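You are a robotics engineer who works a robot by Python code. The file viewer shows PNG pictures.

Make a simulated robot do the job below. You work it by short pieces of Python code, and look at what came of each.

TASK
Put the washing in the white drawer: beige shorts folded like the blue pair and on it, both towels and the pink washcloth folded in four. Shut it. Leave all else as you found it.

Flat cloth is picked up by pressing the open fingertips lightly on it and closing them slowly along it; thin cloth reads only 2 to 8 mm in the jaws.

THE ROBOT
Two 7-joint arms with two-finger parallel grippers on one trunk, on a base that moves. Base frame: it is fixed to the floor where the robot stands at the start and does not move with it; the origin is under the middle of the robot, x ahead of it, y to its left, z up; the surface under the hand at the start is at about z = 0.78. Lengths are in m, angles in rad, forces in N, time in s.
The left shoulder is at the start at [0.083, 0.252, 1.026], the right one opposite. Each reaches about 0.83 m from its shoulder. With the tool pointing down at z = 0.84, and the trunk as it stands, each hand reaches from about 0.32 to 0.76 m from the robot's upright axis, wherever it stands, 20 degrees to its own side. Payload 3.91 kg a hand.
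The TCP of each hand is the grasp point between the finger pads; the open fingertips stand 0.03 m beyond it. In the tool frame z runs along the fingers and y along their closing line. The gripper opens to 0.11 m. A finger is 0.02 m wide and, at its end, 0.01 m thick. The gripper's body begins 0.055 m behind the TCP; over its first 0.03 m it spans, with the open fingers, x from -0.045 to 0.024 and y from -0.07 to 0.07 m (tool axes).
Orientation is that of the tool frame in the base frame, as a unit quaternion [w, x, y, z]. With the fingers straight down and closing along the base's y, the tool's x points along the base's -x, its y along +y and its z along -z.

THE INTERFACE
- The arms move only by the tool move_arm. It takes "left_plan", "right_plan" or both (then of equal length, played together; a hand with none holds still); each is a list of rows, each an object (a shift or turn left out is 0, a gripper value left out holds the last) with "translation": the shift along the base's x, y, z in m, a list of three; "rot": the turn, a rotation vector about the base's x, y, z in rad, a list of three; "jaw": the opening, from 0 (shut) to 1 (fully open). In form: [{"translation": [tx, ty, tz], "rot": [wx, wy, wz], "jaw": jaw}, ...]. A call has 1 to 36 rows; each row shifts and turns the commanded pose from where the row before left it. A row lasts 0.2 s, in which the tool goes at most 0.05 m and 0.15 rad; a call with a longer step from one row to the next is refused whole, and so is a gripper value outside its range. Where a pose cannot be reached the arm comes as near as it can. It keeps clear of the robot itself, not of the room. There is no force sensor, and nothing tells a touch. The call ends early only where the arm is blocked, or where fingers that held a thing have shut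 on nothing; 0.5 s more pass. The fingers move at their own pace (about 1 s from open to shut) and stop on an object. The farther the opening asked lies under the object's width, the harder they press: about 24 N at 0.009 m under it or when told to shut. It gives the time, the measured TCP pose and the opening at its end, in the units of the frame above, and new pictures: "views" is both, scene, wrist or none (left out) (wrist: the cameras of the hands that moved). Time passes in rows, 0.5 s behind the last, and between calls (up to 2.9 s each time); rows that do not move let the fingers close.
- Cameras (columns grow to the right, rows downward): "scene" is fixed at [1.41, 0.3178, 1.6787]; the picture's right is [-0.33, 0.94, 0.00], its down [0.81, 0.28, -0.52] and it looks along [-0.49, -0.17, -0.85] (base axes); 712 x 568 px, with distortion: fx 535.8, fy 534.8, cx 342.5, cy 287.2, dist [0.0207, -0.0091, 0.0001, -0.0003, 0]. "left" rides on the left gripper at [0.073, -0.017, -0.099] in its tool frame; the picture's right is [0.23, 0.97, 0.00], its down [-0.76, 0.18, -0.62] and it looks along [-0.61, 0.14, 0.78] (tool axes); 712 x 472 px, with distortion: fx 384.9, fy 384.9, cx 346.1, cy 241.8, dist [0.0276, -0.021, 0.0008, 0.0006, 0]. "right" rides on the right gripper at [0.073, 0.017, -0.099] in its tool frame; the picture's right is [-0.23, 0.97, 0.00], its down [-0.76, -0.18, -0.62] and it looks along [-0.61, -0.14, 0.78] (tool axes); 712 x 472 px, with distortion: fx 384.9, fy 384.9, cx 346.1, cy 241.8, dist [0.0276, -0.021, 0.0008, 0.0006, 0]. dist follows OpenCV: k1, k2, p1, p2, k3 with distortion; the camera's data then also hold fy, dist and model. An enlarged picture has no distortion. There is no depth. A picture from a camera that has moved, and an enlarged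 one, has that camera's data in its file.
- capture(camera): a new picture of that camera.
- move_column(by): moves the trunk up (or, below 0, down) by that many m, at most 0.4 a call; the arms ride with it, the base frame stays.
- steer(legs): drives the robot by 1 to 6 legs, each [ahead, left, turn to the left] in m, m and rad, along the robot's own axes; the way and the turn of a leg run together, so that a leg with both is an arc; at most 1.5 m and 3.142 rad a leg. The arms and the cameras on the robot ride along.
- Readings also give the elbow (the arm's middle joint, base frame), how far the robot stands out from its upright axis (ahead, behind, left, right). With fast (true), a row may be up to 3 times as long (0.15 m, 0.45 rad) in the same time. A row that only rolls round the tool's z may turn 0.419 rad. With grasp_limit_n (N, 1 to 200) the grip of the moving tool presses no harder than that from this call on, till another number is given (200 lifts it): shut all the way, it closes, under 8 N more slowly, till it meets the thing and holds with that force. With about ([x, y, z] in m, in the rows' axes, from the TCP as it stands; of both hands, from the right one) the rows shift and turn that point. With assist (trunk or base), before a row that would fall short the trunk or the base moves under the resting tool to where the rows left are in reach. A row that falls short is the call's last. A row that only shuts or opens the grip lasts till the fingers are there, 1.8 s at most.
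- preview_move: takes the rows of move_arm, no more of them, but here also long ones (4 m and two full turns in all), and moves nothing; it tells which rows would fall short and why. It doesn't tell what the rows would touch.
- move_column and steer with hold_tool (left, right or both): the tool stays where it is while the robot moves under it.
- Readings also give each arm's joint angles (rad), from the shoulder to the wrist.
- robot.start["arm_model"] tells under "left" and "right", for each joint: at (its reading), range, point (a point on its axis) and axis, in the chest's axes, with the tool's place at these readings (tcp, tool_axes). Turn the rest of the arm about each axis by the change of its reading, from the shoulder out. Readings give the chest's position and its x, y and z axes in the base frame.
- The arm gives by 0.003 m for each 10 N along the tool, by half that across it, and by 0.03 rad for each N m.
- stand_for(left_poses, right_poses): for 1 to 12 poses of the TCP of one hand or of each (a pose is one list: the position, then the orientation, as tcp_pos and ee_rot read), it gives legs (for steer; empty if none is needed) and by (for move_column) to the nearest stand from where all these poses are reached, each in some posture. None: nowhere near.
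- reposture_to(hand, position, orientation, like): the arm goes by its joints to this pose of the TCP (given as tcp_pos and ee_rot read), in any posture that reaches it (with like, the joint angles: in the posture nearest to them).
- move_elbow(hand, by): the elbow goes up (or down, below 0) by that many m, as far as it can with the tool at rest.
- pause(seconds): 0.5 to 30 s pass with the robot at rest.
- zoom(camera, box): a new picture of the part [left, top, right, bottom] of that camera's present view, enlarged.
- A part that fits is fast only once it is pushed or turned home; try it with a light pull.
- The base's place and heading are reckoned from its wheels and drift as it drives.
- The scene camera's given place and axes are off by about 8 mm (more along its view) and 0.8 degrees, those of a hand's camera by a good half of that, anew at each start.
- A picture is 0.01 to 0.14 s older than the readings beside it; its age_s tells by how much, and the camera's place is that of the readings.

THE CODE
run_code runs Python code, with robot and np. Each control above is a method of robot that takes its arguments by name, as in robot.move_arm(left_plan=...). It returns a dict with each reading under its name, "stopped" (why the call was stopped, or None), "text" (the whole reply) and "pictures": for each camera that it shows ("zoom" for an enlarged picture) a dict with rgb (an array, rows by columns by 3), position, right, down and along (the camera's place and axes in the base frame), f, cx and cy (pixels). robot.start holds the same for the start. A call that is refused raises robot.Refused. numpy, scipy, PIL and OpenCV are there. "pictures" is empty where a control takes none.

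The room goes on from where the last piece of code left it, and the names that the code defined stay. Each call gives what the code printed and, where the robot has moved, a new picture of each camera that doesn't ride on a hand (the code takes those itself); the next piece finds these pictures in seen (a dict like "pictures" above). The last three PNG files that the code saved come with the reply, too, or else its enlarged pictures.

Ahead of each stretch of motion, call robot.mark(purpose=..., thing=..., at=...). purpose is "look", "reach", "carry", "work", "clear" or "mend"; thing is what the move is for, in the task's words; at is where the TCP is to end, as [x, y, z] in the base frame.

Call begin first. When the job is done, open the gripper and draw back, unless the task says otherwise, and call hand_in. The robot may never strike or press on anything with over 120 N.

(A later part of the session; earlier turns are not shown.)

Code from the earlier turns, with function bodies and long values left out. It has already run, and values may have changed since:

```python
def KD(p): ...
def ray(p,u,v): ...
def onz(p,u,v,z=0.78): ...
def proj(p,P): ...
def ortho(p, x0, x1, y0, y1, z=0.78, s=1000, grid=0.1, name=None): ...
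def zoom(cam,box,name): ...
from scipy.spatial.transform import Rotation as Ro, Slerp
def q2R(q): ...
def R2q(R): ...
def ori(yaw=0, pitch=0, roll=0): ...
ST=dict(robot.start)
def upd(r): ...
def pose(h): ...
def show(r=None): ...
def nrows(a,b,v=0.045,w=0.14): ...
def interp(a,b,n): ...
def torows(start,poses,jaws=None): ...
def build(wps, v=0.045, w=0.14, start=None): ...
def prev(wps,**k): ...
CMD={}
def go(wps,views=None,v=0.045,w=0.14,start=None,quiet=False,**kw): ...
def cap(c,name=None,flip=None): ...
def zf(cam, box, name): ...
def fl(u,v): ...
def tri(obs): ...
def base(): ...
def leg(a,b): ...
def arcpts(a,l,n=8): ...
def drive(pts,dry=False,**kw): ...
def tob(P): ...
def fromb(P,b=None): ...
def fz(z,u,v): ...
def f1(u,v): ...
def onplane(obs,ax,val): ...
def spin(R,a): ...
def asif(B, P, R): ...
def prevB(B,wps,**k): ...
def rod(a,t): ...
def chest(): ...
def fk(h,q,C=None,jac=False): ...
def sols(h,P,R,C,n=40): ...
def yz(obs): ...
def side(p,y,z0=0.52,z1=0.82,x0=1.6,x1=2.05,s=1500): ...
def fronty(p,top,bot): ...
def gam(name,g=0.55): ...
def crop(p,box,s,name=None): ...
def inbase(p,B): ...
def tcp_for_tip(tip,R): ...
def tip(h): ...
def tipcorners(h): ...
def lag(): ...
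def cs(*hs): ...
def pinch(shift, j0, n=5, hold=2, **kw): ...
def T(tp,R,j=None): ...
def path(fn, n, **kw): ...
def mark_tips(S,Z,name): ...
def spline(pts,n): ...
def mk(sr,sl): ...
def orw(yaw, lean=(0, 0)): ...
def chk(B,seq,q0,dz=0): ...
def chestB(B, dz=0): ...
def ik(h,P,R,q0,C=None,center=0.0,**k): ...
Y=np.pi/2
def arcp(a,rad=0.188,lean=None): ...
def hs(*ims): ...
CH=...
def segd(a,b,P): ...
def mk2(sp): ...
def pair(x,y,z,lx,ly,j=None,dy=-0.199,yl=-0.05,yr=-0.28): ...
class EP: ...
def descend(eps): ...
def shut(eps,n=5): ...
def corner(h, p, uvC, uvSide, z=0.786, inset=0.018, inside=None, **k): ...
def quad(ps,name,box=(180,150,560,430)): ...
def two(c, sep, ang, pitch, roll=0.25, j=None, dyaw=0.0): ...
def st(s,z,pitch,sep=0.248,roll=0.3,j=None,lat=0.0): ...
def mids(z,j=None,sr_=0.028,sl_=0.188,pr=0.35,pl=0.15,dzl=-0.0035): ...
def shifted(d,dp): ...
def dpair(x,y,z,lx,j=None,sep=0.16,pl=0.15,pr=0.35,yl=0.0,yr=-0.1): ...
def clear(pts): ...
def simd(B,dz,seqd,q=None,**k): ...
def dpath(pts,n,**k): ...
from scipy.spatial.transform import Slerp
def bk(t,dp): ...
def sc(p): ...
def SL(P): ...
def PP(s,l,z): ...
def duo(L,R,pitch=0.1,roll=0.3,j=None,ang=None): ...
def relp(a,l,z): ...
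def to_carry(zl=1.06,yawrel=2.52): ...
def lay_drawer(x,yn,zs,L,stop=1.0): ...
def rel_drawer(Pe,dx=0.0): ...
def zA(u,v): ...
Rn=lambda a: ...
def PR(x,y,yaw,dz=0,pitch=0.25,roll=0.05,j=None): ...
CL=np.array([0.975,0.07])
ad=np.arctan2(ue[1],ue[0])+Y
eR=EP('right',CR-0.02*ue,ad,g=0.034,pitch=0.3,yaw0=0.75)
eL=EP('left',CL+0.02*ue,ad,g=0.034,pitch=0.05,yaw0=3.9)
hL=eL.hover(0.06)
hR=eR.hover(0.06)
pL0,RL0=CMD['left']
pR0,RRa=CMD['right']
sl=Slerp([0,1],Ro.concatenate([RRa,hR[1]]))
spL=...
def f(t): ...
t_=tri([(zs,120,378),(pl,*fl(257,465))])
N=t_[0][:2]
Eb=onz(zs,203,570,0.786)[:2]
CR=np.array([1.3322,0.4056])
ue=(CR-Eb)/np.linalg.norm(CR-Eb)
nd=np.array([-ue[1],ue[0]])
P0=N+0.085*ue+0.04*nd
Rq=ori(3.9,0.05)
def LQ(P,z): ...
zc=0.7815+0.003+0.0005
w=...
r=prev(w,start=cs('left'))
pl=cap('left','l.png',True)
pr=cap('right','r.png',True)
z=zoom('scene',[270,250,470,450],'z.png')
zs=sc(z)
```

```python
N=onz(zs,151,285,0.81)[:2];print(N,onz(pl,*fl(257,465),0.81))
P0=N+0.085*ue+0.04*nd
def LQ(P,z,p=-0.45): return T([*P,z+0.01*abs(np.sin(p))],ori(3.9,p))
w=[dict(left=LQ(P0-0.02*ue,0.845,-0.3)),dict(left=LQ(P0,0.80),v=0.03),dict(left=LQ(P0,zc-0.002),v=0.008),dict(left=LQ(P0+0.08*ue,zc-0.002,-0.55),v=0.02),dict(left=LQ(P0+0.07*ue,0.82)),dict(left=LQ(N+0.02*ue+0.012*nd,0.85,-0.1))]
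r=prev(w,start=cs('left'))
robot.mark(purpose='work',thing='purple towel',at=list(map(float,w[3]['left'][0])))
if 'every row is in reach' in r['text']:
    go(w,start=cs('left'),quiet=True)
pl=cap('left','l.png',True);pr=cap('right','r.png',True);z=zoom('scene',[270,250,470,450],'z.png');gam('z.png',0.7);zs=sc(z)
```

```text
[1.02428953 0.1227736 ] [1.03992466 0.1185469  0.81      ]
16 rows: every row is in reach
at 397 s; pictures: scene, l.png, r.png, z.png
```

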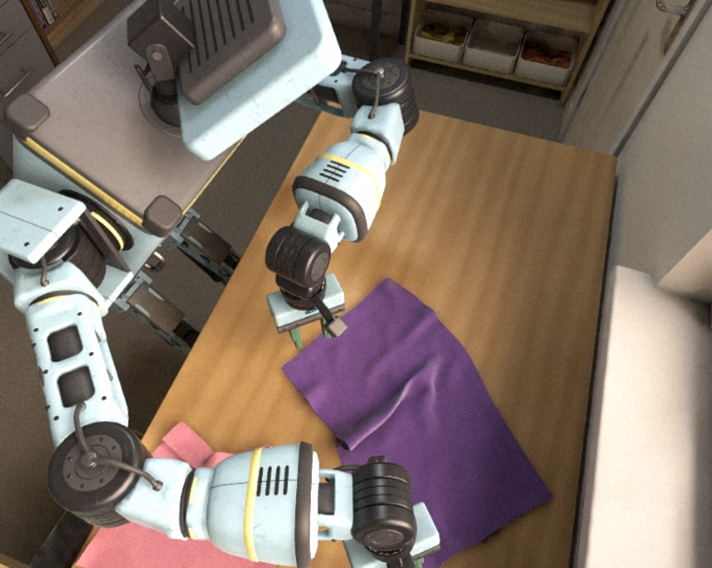

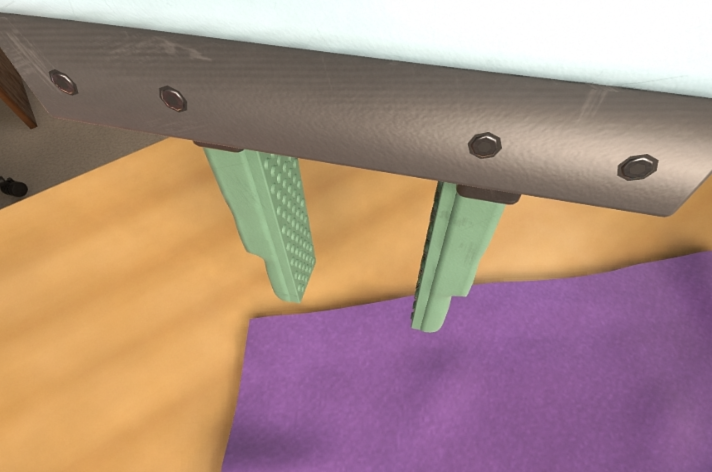

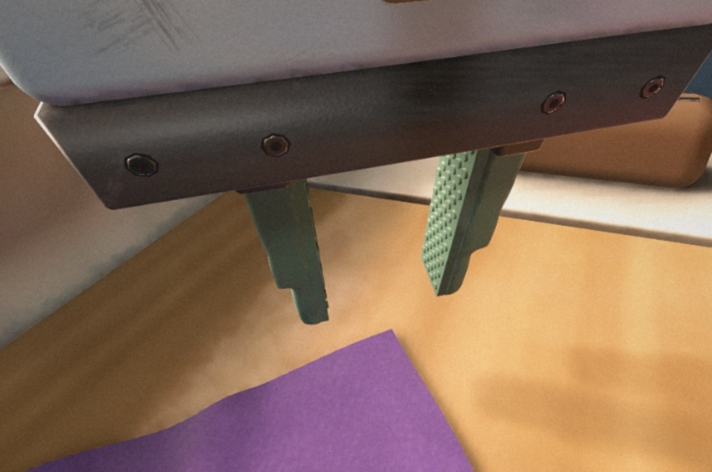

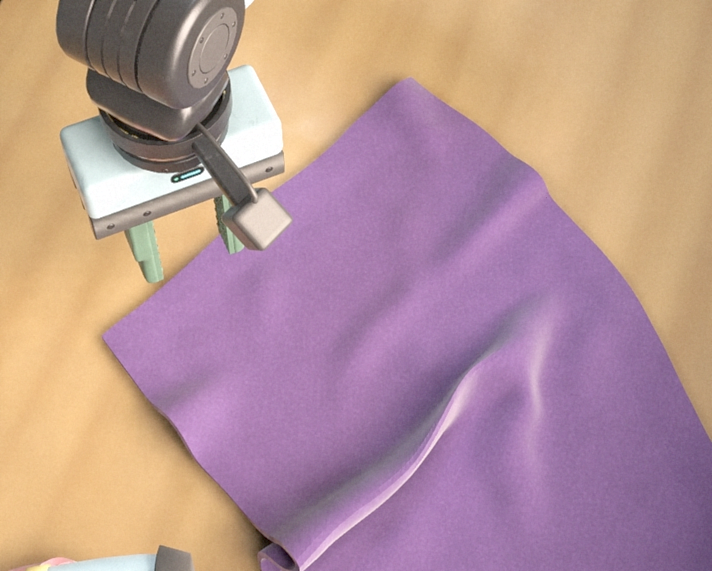

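```python
eL=corner('left',pl,(250,319),(222,470),inset=0.02,inside=nd,g=0.034,pitch=-0.15,yaw0=3.9)
eR=corner('right',pr,(392,330),(470,470),inset=0.02,inside=nd,g=0.034,pitch=0.3,yaw0=0.75)
robot.mark(purpose='reach',thing='purple towel',at=list(map(float,eL.down()[0])))
descend([eL,eR]);print(lag());shut([eL,eR])
pl=cap('left');pr=cap('right');quad([pl,pr],'q.png')
```

```text
left corner [1.0782 0.0999] edge dir 56
right corner [1.3322 0.4057] edge dir -129
{'right': [0.3, -0.2, 12.4], 'left': [-4.3, 1.5, 18.0]}
{'left': 0.0, 'right': 0.0} {'right': [-0.0, 0.1, 12.2], 'left': [-3.8, 1.2, 18.3]}
at 401 s; pictures: scene, q.png
```

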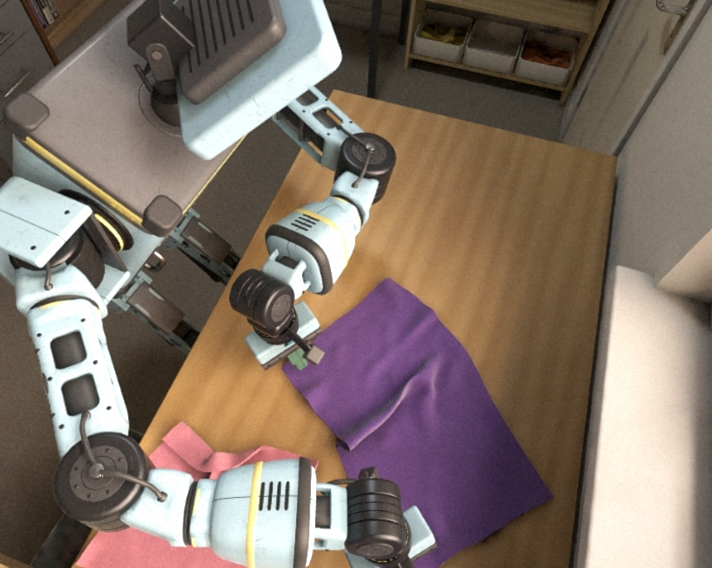

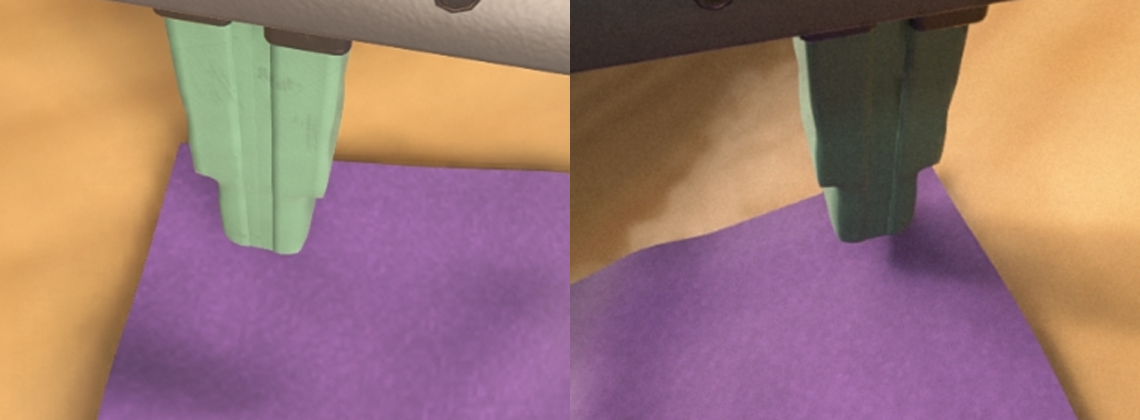

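```python
show()
CMD['left']=pose('left');CMD['right']=pose('right')
for p_ in (-0.15,-0.35,-0.5):
    e2=EP('left',eL.E,np.arctan2(eL.d[1],eL.d[0]),g=0.034,pitch=p_,yaw0=3.9)
    print(p_);r=prev([dict(left=e2.hover(0.015),right=eR.hover(0.015),n=2),dict(left=e2.down(),right=eR.down(),v=0.0061)]+[dict(left=a,right=b) for a,b in zip(e2.closing(),eR.closing())],start=cs())
```

```text
left [1.062  0.1282 0.8316] z [-0.02  0.19 -0.98] y [ 0.81 -0.57 -0.13] w 0.0 elbow [0.761, 0.1339, 0.9969] q [2.023, -0.272, -1.515, 1.484, -1.892, 1.716, 1.161]
right [1.294  0.3998 0.8274] z [ 0.09  0.31 -0.95] y [-0.76  0.63  0.13] w 0.0 elbow [1.359, 0.0441, 1.0321] q [2.145, 0.794, -1.648, 1.222, -1.763, 1.227, -2.016]
t 400.7 base [0.8718, -0.2646, 1.515] out [0.72, 0.32, 0.32, 0.54] chest [0.8755, -0.1996, 1.0489] [-0.299, 0.215]
-0.15
11 rows: every row is in reach
-0.35
11 rows: every row is in reach
-0.5
12 rows: every row is in reach
at 401 s; pictures: scene
```

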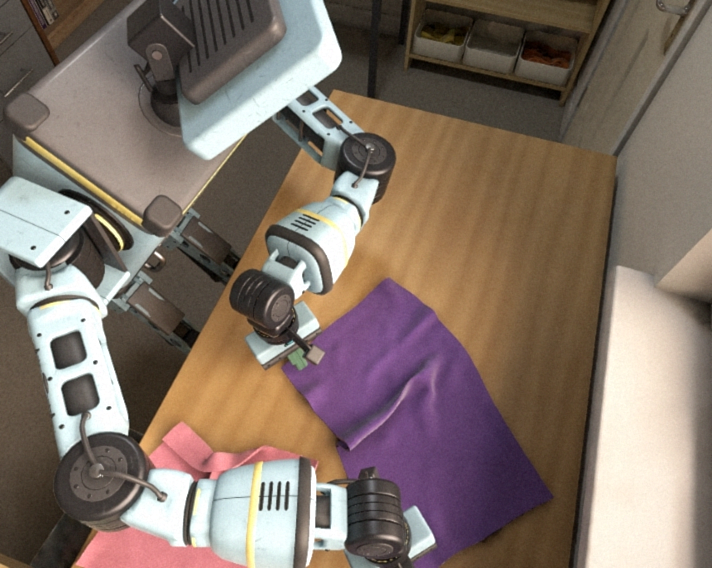

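```python
def oklag(mm=5): return max(np.linalg.norm(v) for v in lag().values())<mm
eL=EP('left',eL.E,np.arctan2(eL.d[1],eL.d[0]),g=0.034,pitch=-0.35,yaw0=3.9)
r=go([dict(left=eL.hover(0.015),right=eR.hover(0.015),n=3),dict(left=eL.down(),right=eR.down(),v=0.0061)],start=cs(),quiet=True);print(lag(),ST['left_width'],ST['right_width'])
if oklag(): shut([eL,eR])
else: print(r['text'][:600])
pl=cap('left');pr=cap('right');quad([pl,pr],'q.png')
```

```text
{'right': [-0.4, 0.0, 2.0], 'left': [-0.5, -0.1, 2.1]} 0.0408 0.0408
{'left': 0.0044, 'right': 0.0044} {'right': [0.5, 0.0, 2.2], 'left': [-0.5, -0.5, 1.8]}
at 404 s; pictures: scene, q.png
```

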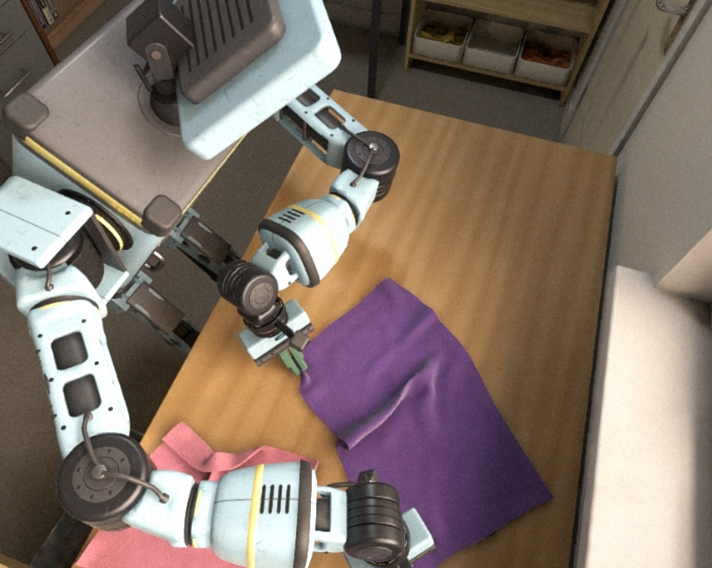

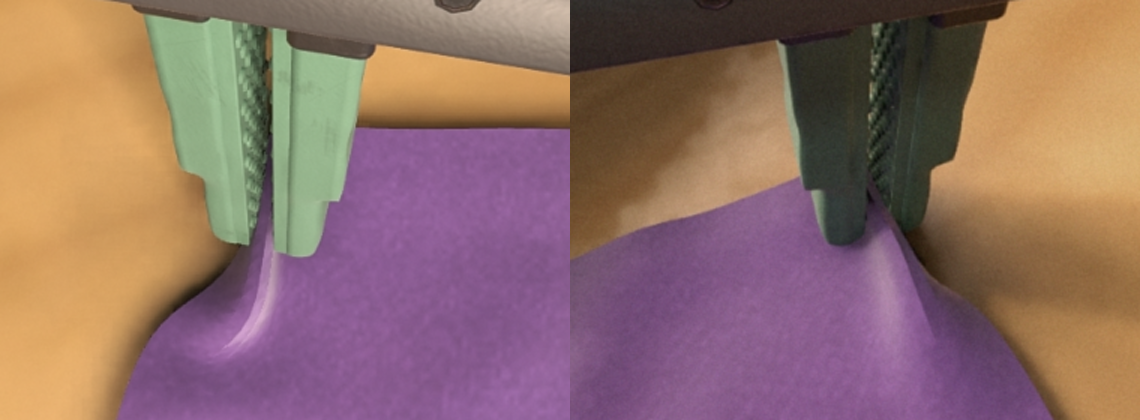

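```python
ps=cap('scene');print(np.linalg.norm(onz(ps,553,497,0.785)-onz(ps,403,264,0.785)))
tL,tR=tip('left'),tip('right');print(tL,tR,np.linalg.norm(tL-tR),eL.yaw,eR.yaw)
def peg(c,sep,ang,lean=0.0,lin=(0.0,0.0),j=None,dy=(0,0)):
    # ang: direction of the held edge from left to right hand; lean: fingers toward the far side; lin: toward +edge direction
    u=np.array([np.cos(ang),np.sin(ang),0]);n=np.array([-u[1],u[0],0]);c=np.array(c,float)
    return dict(left=T(c-u*sep/2,orw(ang+np.pi+dy[0],tuple((lean*n+lin[0]*u)[:2])),j),right=T(c+u*sep/2,orw(ang+dy[1],tuple((lean*n+lin[1]*u)[:2])),j))
c_=(tL+tR)/2;an=np.arctan2(*(tR-tL)[1::-1]);s_=np.linalg.norm(tL-tR)
pts=[[*c_,s_,an,0.14,0.35,0.3,eL.yaw-np.pi-an],[1.145,0.265,0.86,0.385,0.82,0.15,0.3,0.3,0.05],[1.07,0.27,0.95,0.425,0.65,0.15,0.25,0.25,0],[0.98,0.24,1.04,0.435,0.35,0.18,0.15,0.1,0],[0.90,0.19,1.09,0.438,0.08,0.2,0.1,-0.05,0],[0.88,0.165,1.095,0.438,0.0,0.2,0.1,-0.1,0]]
sp=spline(pts,0)
w=path(lambda t:(lambda a:peg(a[:3],a[3],a[4],a[5],(a[6],a[7]),dy=(a[8],0)))(sp(t)),18)
r=prev(w,start=cs())
robot.mark(purpose='carry',thing='purple towel',at=[0.88,0.165,1.12])
if 'every row is in reach' in r['text']:
    r=go(w,start=cs());print(lag())
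pl=cap('left','l.png',True);pr=cap('right','r.png',True);z=zoom('scene',[270,100,520,400],'z.png');gam('z.png',0.7);zs=sc(z)
```

```text
0.4882373721443692
[1.0646507  0.1325943  0.78764472] [1.29699397 0.40899874 0.78898674] 0.36108809727769814 4.116805513683364 0.8843832385780814
18 rows: every row is in reach
left [0.6568 0.1594 1.124 ] z [ 0.11  0.2  -0.97] y [ 0.01 -0.98 -0.2 ] w 0.0042 elbow [0.3899, 0.0468, 1.14] q [2.571, 0.913, -1.15, 1.997, -1.141, 1.948, -0.286]
right [1.1021 0.1593 1.1241] z [-0.1   0.2  -0.97] y [0.01 0.98 0.2 ] w 0.0042 elbow [1.367, -0.0051, 1.1719] q [2.71, 0.836, -1.374, 1.913, -1.129, 1.806, -0.435]
t 407.7 base [0.8718, -0.2646, 1.515] out [0.48, 0.32, 0.57, 0.55] chest [0.8755, -0.1997, 1.0489] [-0.299, 0.215]
{'right': [0.1, 0.3, -0.2], 'left': [-1.2, 0.4, -0.3]}
at 409 s; pictures: scene, l.png, r.png, z.png
```

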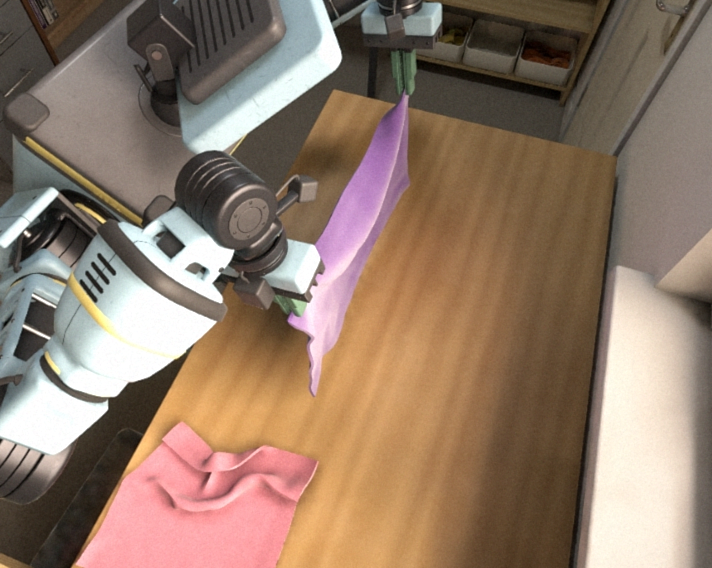

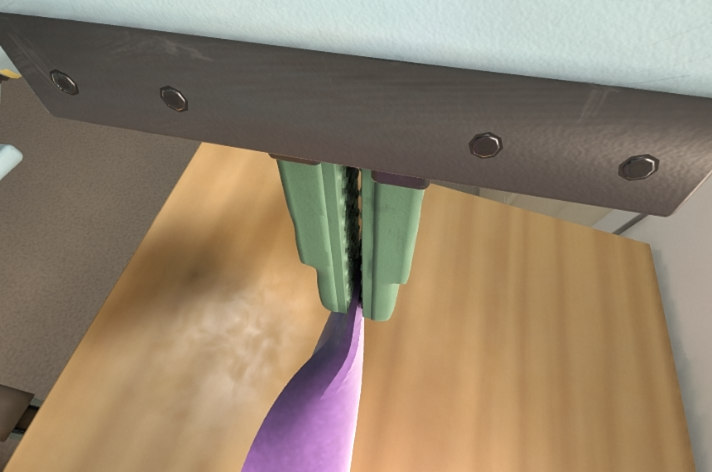

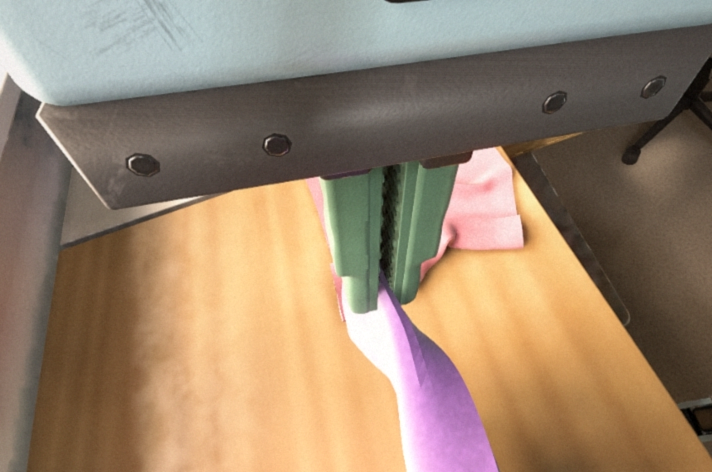

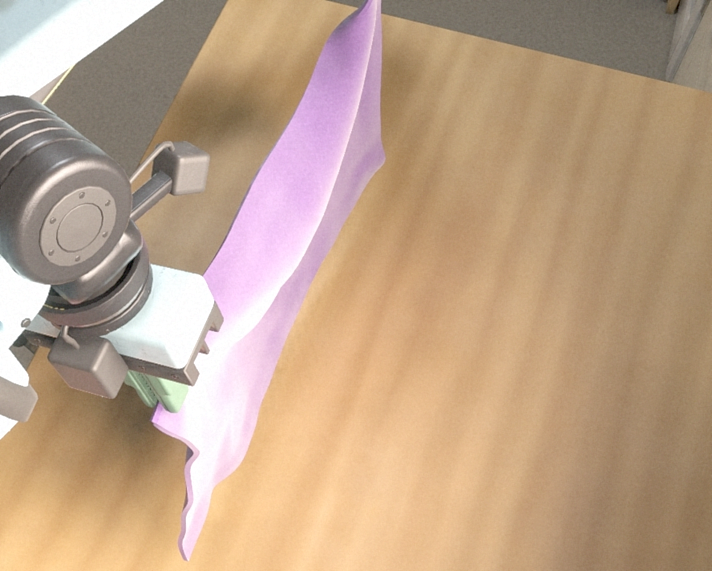

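```python
def onx(p,u,v,x):
    a=onz(p,u,v,0.8);c=np.array(p['position']);return c+(a-c)*(x-c[0])/(a[0]-c[0])
print(onx(zs,186,560,1.12),onx(zs,384,160,0.637))
pts=[[0.165,1.095,0.2],[0.16,1.06,0.2],[0.175,1.03,0.15],[0.215,0.995,0.1],[0.26,0.955,0.05],[0.305,0.915,0.05],[0.275,0.905,0.15],[0.235,0.882,0.28],[0.205,0.853,0.36],[0.19,0.832,0.4]]
sp=spline(pts,0)
w=path(lambda t:(lambda a:peg([0.88,a[0],a[1]],0.446,0,a[2],(0.1,-0.1)))(sp(t)),20)
r=prev(w,start=cs())
robot.mark(purpose='work',thing='purple towel',at=[0.88,0.19,0.82])
if 'every row is in reach' in r['text']:
    r=go(w,start=cs(),quiet=True);print(lag())
pl=cap('left','l.png',True);pr=cap('right','r.png',True);z=zoom('scene',[280,170,540,460],'z.png');gam('z.png',0.7);zs=sc(z)
```

```text
[1.12       0.17911177 0.88290636] [0.637      0.21240922 0.8696067 ]
20 rows: every row is in reach
{'right': [0.3, 0.2, 0.2], 'left': [-0.8, -0.1, -0.8]}
at 415 s; pictures: scene, l.png, r.png, z.png
```

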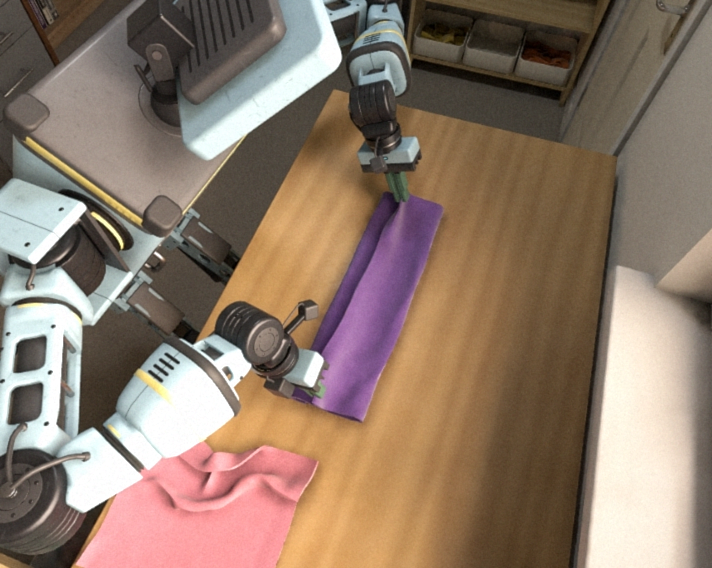

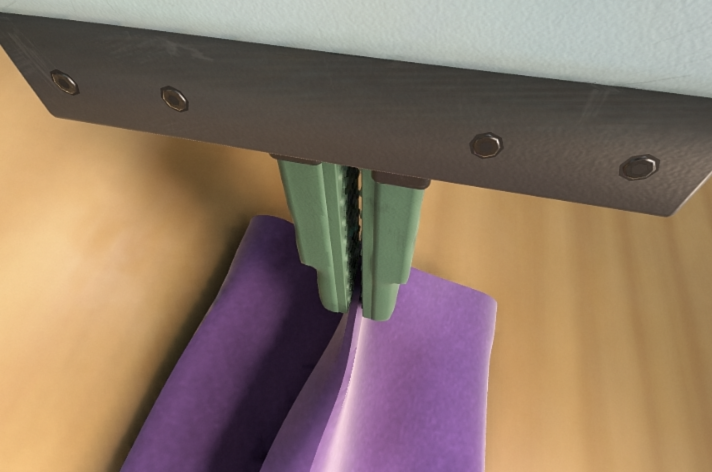

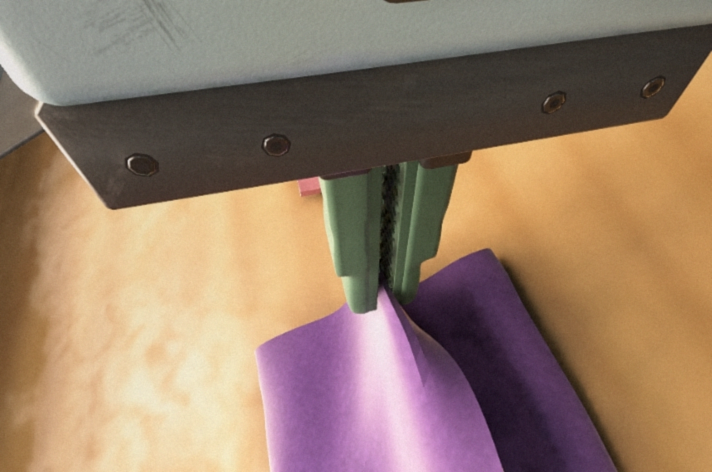

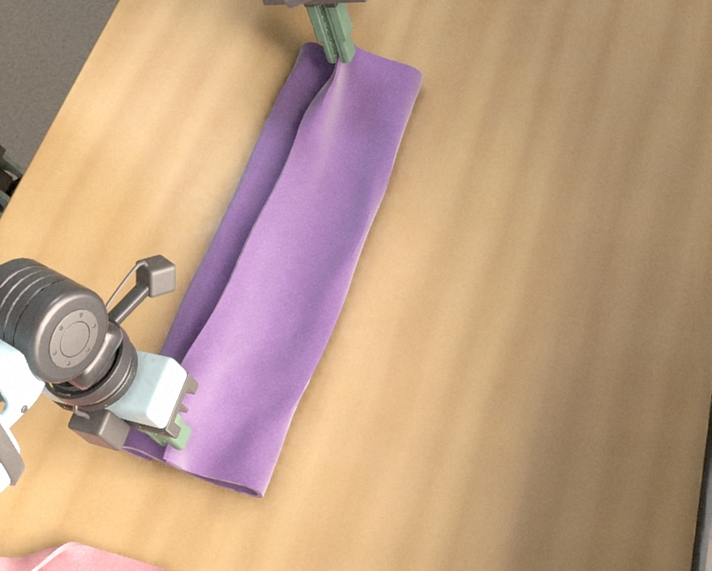

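```python
for uv,z_ in [((252,216),0.792),((122,470),0.792),((496,300),0.795)]: print('L',onz(pl,*fl(*uv),z_).round(3))
for uv,z_ in [((490,249),0.792),((612,470),0.792),((256,349),0.795)]: print('R',onz(pr,*fl(*uv),z_).round(3))
z2=zoom('scene',[285,360,375,430],'z.png');gam('z.png',0.6)
zf('right',[400,220,600,370],'z2.png');gam('z2.png',0.5)
zf('left',[180,190,340,320],'z3.png');gam('z3.png',0.5)
```

```text
L [0.627 0.137 0.792]
L [0.734 0.136 0.792]
L [0.62  0.273 0.795]
R [1.114 0.139 0.792]
R [1.025 0.135 0.792]
R [1.11  0.264 0.795]
at 415 s; pictures: z.png, z2.png, z3.png
```

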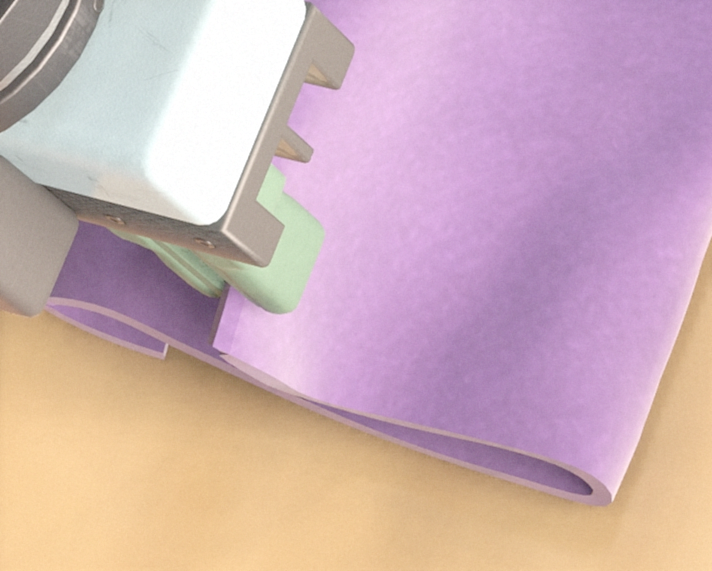

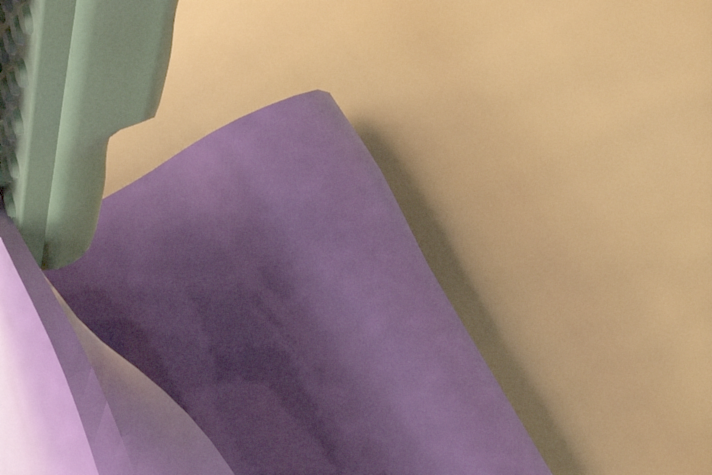

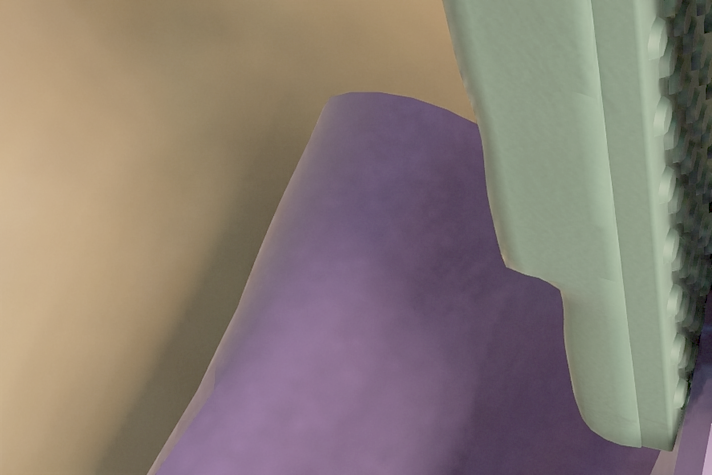

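```python
pts=[[0.19,0.832,0.4],[0.22,0.875,0.3],[0.28,0.905,0.2],[0.35,0.91,0.15],[0.405,0.905,0.15]]
sp=spline(pts,0)
w=path(lambda t:(lambda a:peg([0.88,a[0],a[1]],0.446,0,a[2],(0.1,-0.1)))(sp(t)),10)
r=prev(w,start=cs())
robot.mark(purpose='mend',thing='purple towel',at=[0.88,0.4,0.935])
if 'every row is in reach' in r['text']:
    r=go(w,start=cs(),quiet=True);print(lag())
pl=cap('left','l.png',True);pr=cap('right','r.png',True);z=zoom('scene',[280,170,540,460],'z.png');gam('z.png',0.7);zs=sc(z)
```

```text
10 rows: every row is in reach
{'right': [0.0, 0.3, -0.3], 'left': [-0.1, -0.2, -1.0]}
at 418 s; pictures: scene, l.png, r.png, z.png
```

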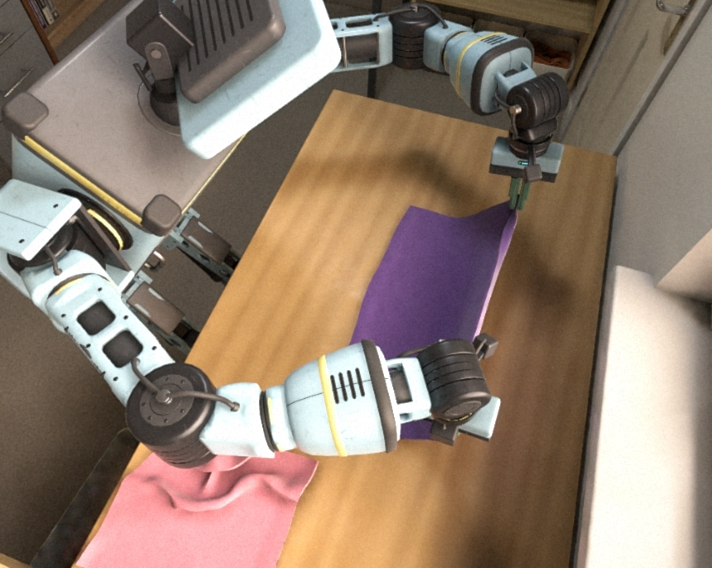

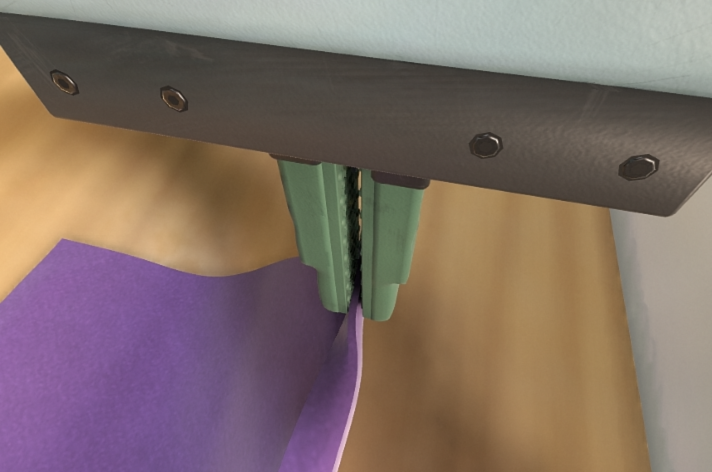

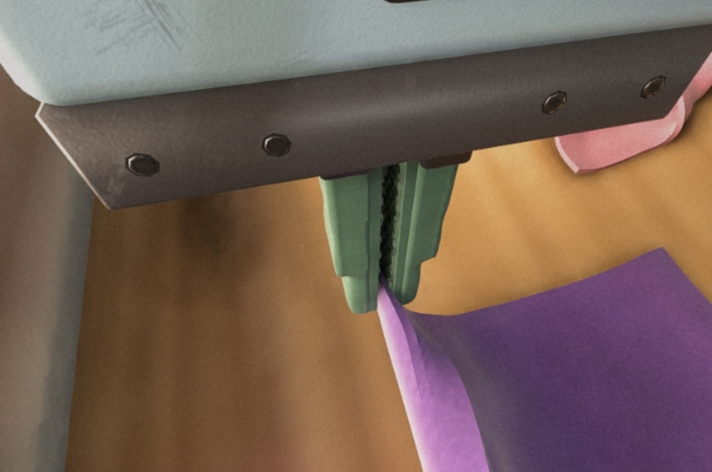

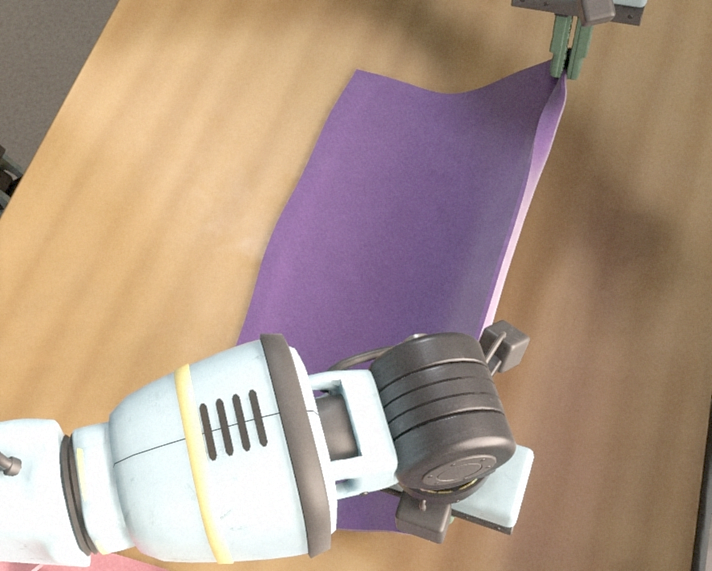

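```python
cl=onz(pl,*fl(62,239),0.785);cr=onz(pr,*fl(662,248),0.786);print(cl,cr,onz(zs,268,250,0.785),onz(zs,357,70,0.785))
cm=(cl+cr)/2;an=np.arctan2(*(cr-cl)[1::-1]);print(cm,an)
pts=[[0.88,0.405,0.905,0.15,0],[0.878,0.36,0.915,0.15,an*0.3],[0.875,0.31,0.905,0.22,an*0.6],[cm[0],cm[1]+0.075,0.875,0.32,an],[cm[0],cm[1]+0.035,0.845,0.4,an],[cm[0],cm[1]+0.018,0.825,0.42,an]]
sp=spline(pts,0)
w=path(lambda t:(lambda a:peg(a[:3],0.446,a[4],a[3],(0.1,-0.1)))(sp(t)),11)
r=prev(w,start=cs())
robot.mark(purpose='work',thing='purple towel',at=list(map(float,w[-1]['left'][0])))
if 'every row is in reach' in r['text']:
    r=go(w,start=cs(),quiet=True);print(lag())
pl=cap('left','l.png',True);pr=cap('right','r.png',True);z=zoom('scene',[290,180,550,470],'z.png');gam('z.png',0.7);zs=sc(z)
```

```text
[0.63220166 0.20153274 0.785     ] [1.12316898 0.20647182 0.786     ] [0.86730631 0.19723883 0.785     ] [0.6178967 0.2181063 0.785    ]
[0.87768532 0.20400228 0.7855    ] 0.010059552027134494
11 rows: every row is in reach
{'right': [-0.1, -0.1, 0.4], 'left': [-0.5, 0.3, -0.7]}
at 421 s; pictures: scene, l.png, r.png, z.png
```

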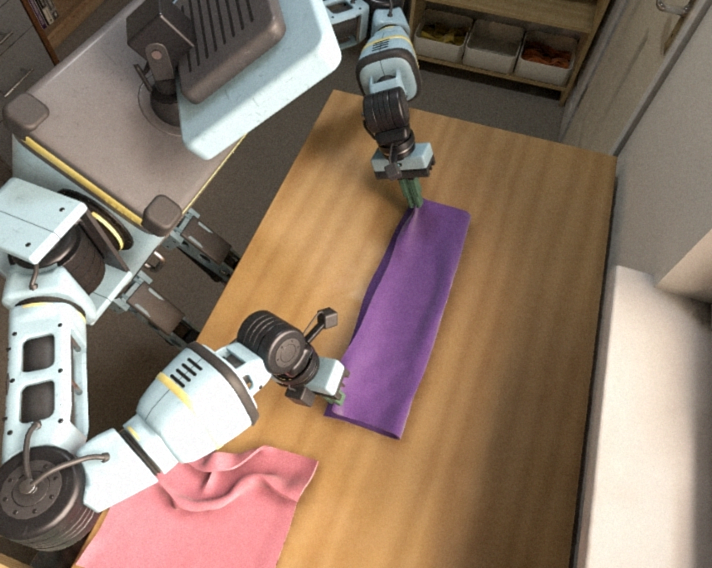

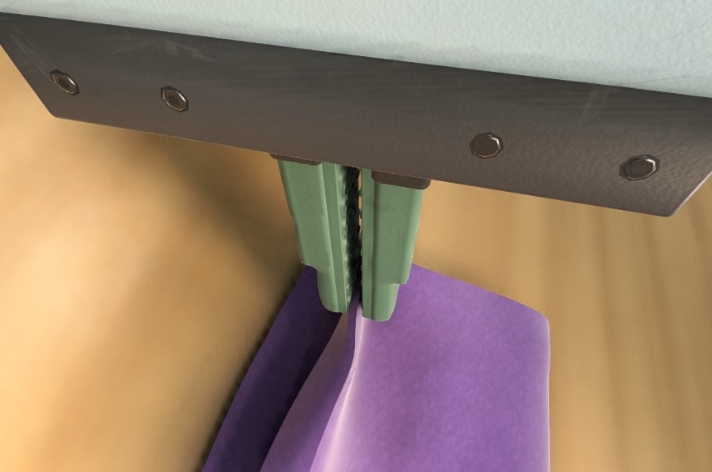

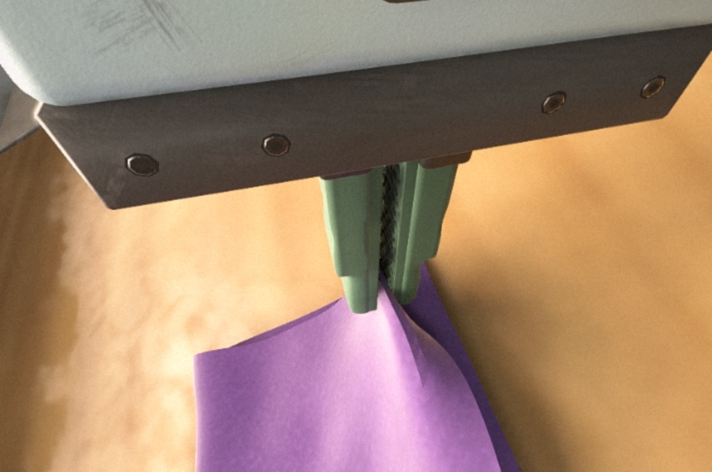

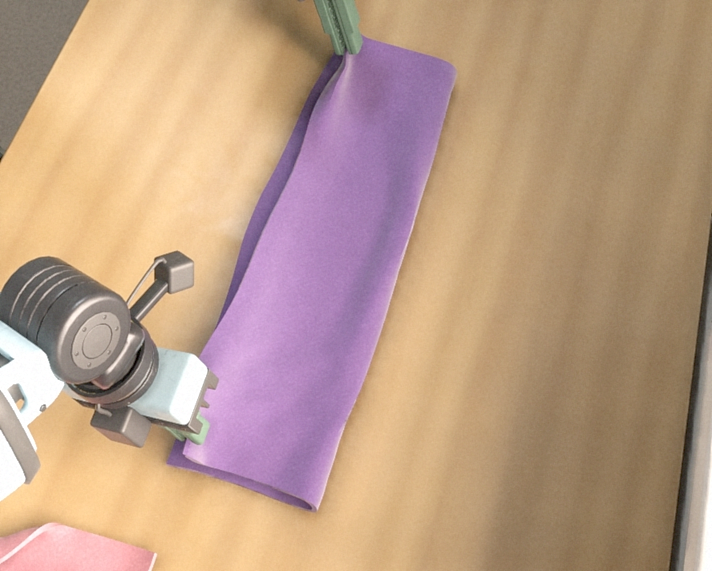

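```python
for uv,z_ in [((305,264),0.785),((203,470),0.785),((549,318),0.793),((549,470),0.793)]: print('L',onz(pl,*fl(*uv),z_).round(3))
for uv,z_ in [((428,263),0.786),((519,470),0.786),((195,355),0.793),((198,470),0.793)]: print('R',onz(pr,*fl(*uv),z_).round(3))
for uv,z_ in [((166,463),0.785),((243,250),0.785),((255,258),0.795),((395,280),0.793),((318,510),0.793),((457,70),0.793)]: print('S',onz(zs,*uv,z_).round(3))
z2=zoom('scene',[340,240,440,360],'z.png');gam('z.png',0.6)
```

```text
L [0.639 0.199 0.785]
L [0.726 0.192 0.785]
L [0.615 0.337 0.793]
L [0.69  0.337 0.793]
R [1.116 0.202 0.786]
R [1.029 0.197 0.786]
R [1.113 0.333 0.793]
R [1.06  0.331 0.793]
S [1.113 0.203 0.785]
S [0.89  0.199 0.785]
S [0.9   0.214 0.795]
S [0.878 0.346 0.793]
S [1.111 0.338 0.793]
S [0.608 0.347 0.793]
at 421 s; pictures: z.png
```

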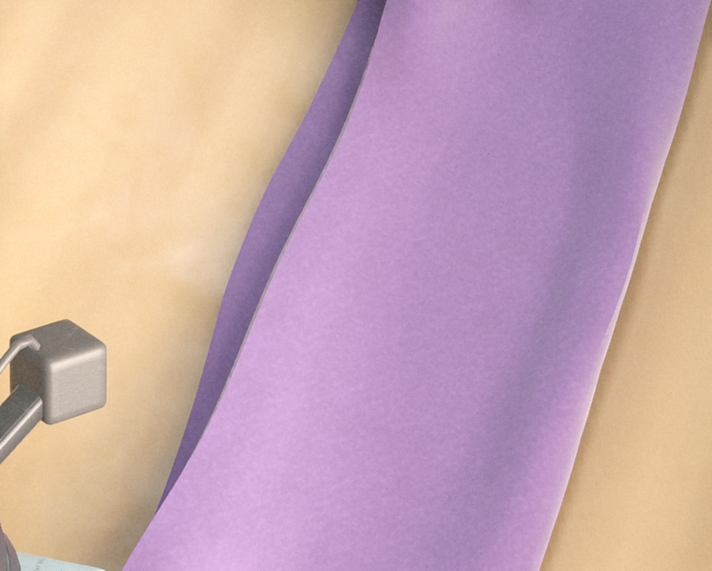

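```python
def pg(y,z,lean,j=None): return peg([0.874,y,z],0.446,0.005,lean,(0.1,-0.1),j)
w=[dict(pg(0.223,0.808,0.35),v=0.018),dict(pg(0.227,0.7935,0.3),v=0.015),pg(0.222,0.7925,0.22,0.16),pg(0.214,0.792,0.16,0.25),pg(0.203,0.793,0.12),pg(0.188,0.794,0.08),pg(0.176,0.80,0.05),pg(0.17,0.85,0.05,0.45)]
wl=dict(left=T([0.645,0.235,0.885],ori(np.pi-0.7,0.05),0.5),right=T([1.12,0.15,0.93],ori(0.4,0.1),0.4))
wl2=dict(left=T([0.64,0.262,0.86],ori(Y,0.05)),right=T([1.16,0.12,0.98],ori(0.75,0.1)))
r=prev(w+[wl,wl2],start=cs())
if 'every row is in reach' in r['text']:
    r=go(w,start=cs(),quiet=True)
    robot.mark(purpose='reach',thing='purple towel',at=[0.66,0.27,0.815])
    r=go([wl,wl2],start=cs(),quiet=True);print(lag())
pl=cap('left','l.png',True);pr=cap('right','r.png',True);z=zoom('scene',[290,180,550,470],'z.png');gam('z.png',0.7);zs=sc(z)
```

```text
23 rows: every row is in reach
{'right': [0.7, 0.0, -0.8], 'left': [0.0, 0.3, -0.5]}
at 426 s; pictures: scene, l.png, r.png, z.png
```

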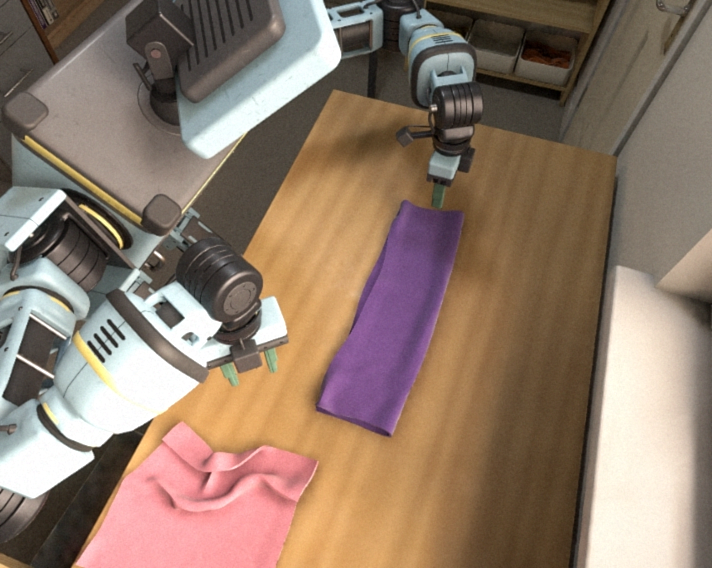

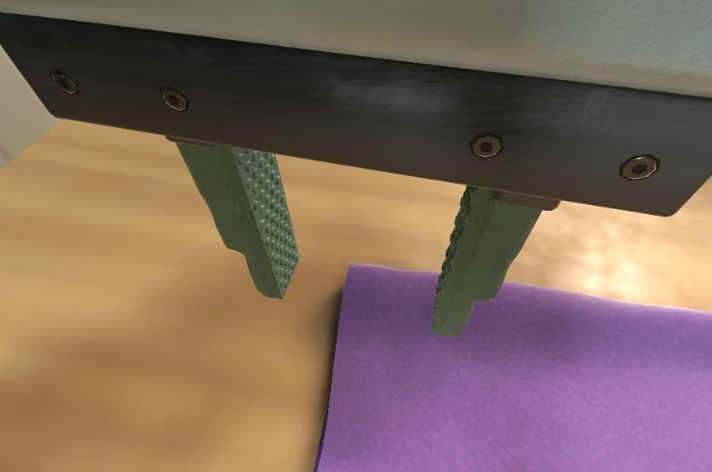

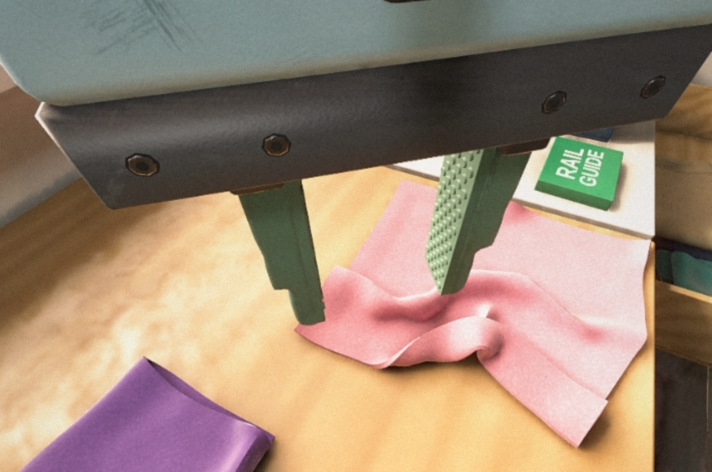

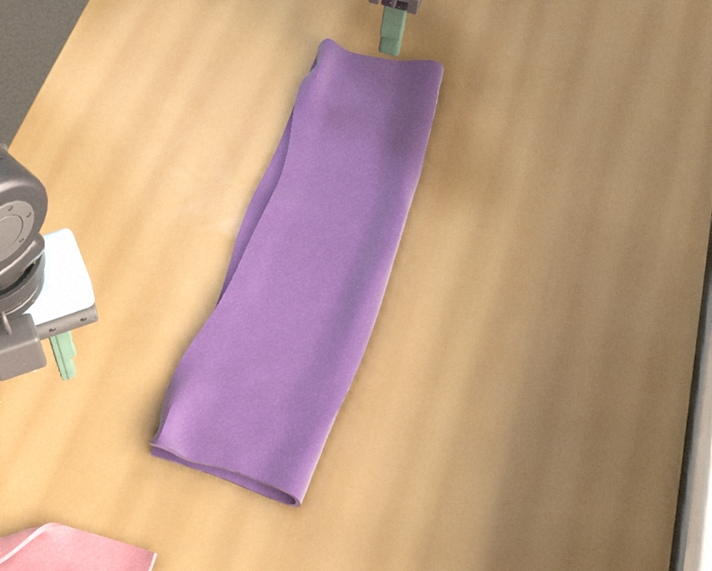

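```python
for uv,z_ in [((350,265),0.793),((335,360),0.79),((316,470),0.786),((700,310),0.793)]: print('L',onz(pl,*fl(*uv),z_).round(3))
for uv,z_ in [((325,40),0.795),((443,65),0.793),((150,450),0.786),((300,505),0.793)]: print('S',onz(zs,*uv,z_).round(3))
z2=zoom('scene',[385,185,475,245],'z.png');gam('z.png',0.6)
z3=zoom('scene',[305,380,405,445],'z2.png');gam('z2.png',0.6)
# right-hand viewpoint for the lay in the drawer
def camof(h,P,R):
    M=R.as_matrix();sg=1 if h=='right' else -1
    return dict(position=P+M@np.array([0.073,0.017*sg,-0.099]),right=M@np.array([-0.23*sg,0.97,0]),down=M@np.array([-0.76,-0.18*sg,-0.62]),along=M@np.array([-0.61,-0.14*sg,0.78]))
def pix(c,X):
    d=np.array(X)-c['position'];return np.round(fl(346+385*(d@c['right'])/(d@c['along']),242+385*(d@c['down'])/(d@c['along'])))
Bd=[1.36,-0.745,0.63]
for P_,R_ in [([1.857,-0.42,1.02],ori(1.45,0.0,0.0)),([1.87,-0.45,1.0],ori(1.45,-0.1,0.45)),([1.88,-0.45,1.0],ori(1.3,-0.15,0.55))]:
    c=camof('right',np.array(P_),R_);q_,e_,pts_=ik('right',np.array(P_),R_,np.array([2.398,0.173,-1.41,1.203,-1.531,1.747,-2.443]),chestB(Bd,0))
    print([pix(c,X).tolist() for X in ([1.57,-0.40,0.6],[1.72,-0.40,0.6],[1.57,-0.15,0.6],[1.72,-0.15,0.6])],q_.round(2),round(e_,3),pts_[3].round(2),min(segd(pts_[1],pts_[3],CH),segd(pts_[3],pts_[5],CH)))
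```

```text
L [0.619 0.315 0.793]
L [0.626 0.258 0.79 ]
L [0.63  0.21  0.786]
L [0.817 0.33  0.793]
S [0.617 0.203 0.795]
S [0.607 0.332 0.793]
S [1.107 0.185 0.786]
S [1.112 0.323 0.793]
[[101.0, 541.0], [245.0, 482.0], [112.0, 329.0], [218.0, 297.0]] [ 2.42  0.11 -1.38  1.05 -1.46  1.88 -2.97] 0.0 [ 1.84 -0.71  1.11] 0.15341655837248916
[[284.0, 437.0], [376.0, 386.0], [246.0, 286.0], [317.0, 240.0]] [ 2.27  0.18 -1.23  0.94 -1.23  1.99 -2.98] 0.011 [ 1.86 -0.73  1.07] 0.10608088636415611
[[320.0, 454.0], [400.0, 386.0], [255.0, 311.0], [316.0, 253.0]] [ 2.28  0.15 -1.27  0.77 -1.13  1.99 -2.95] 0.0 [ 1.86 -0.72  1.07] 0.11358232374345469
at 426 s; pictures: z.png, z2.png
```

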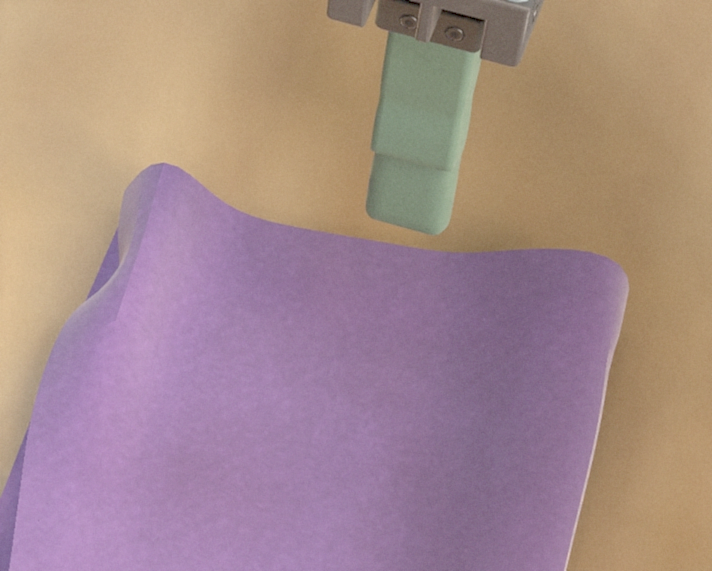

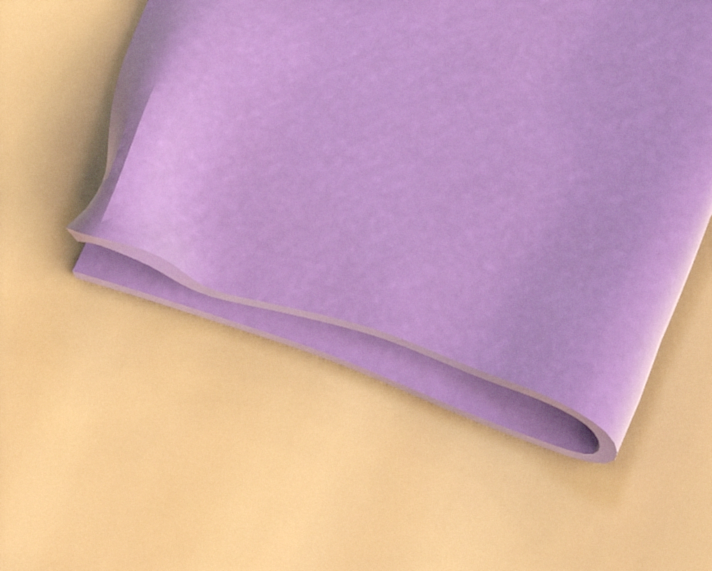

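```python
e=EP('left',[0.627,0.249],0.07,g=0.046,t=0.0055,out=0.008,pitch=0.05,wend=0.010)
robot.mark(purpose='reach',thing='purple towel',at=list(map(float,e.down()[0])))
descend([e]);print(lag())
pl0=cap('left')
if oklag(): shut([e],6)
pl=cap('left');quad([pl0,pl],'q.png',(150,150,600,472))
```

```text
{'right': [0.5, -0.3, -0.6], 'left': [-0.1, -0.0, 2.1]}
{'left': 0.0112} {'right': [0.6, -0.4, -0.7], 'left': [-1.4, 0.1, 3.1]}
at 429 s; pictures: scene, q.png
```

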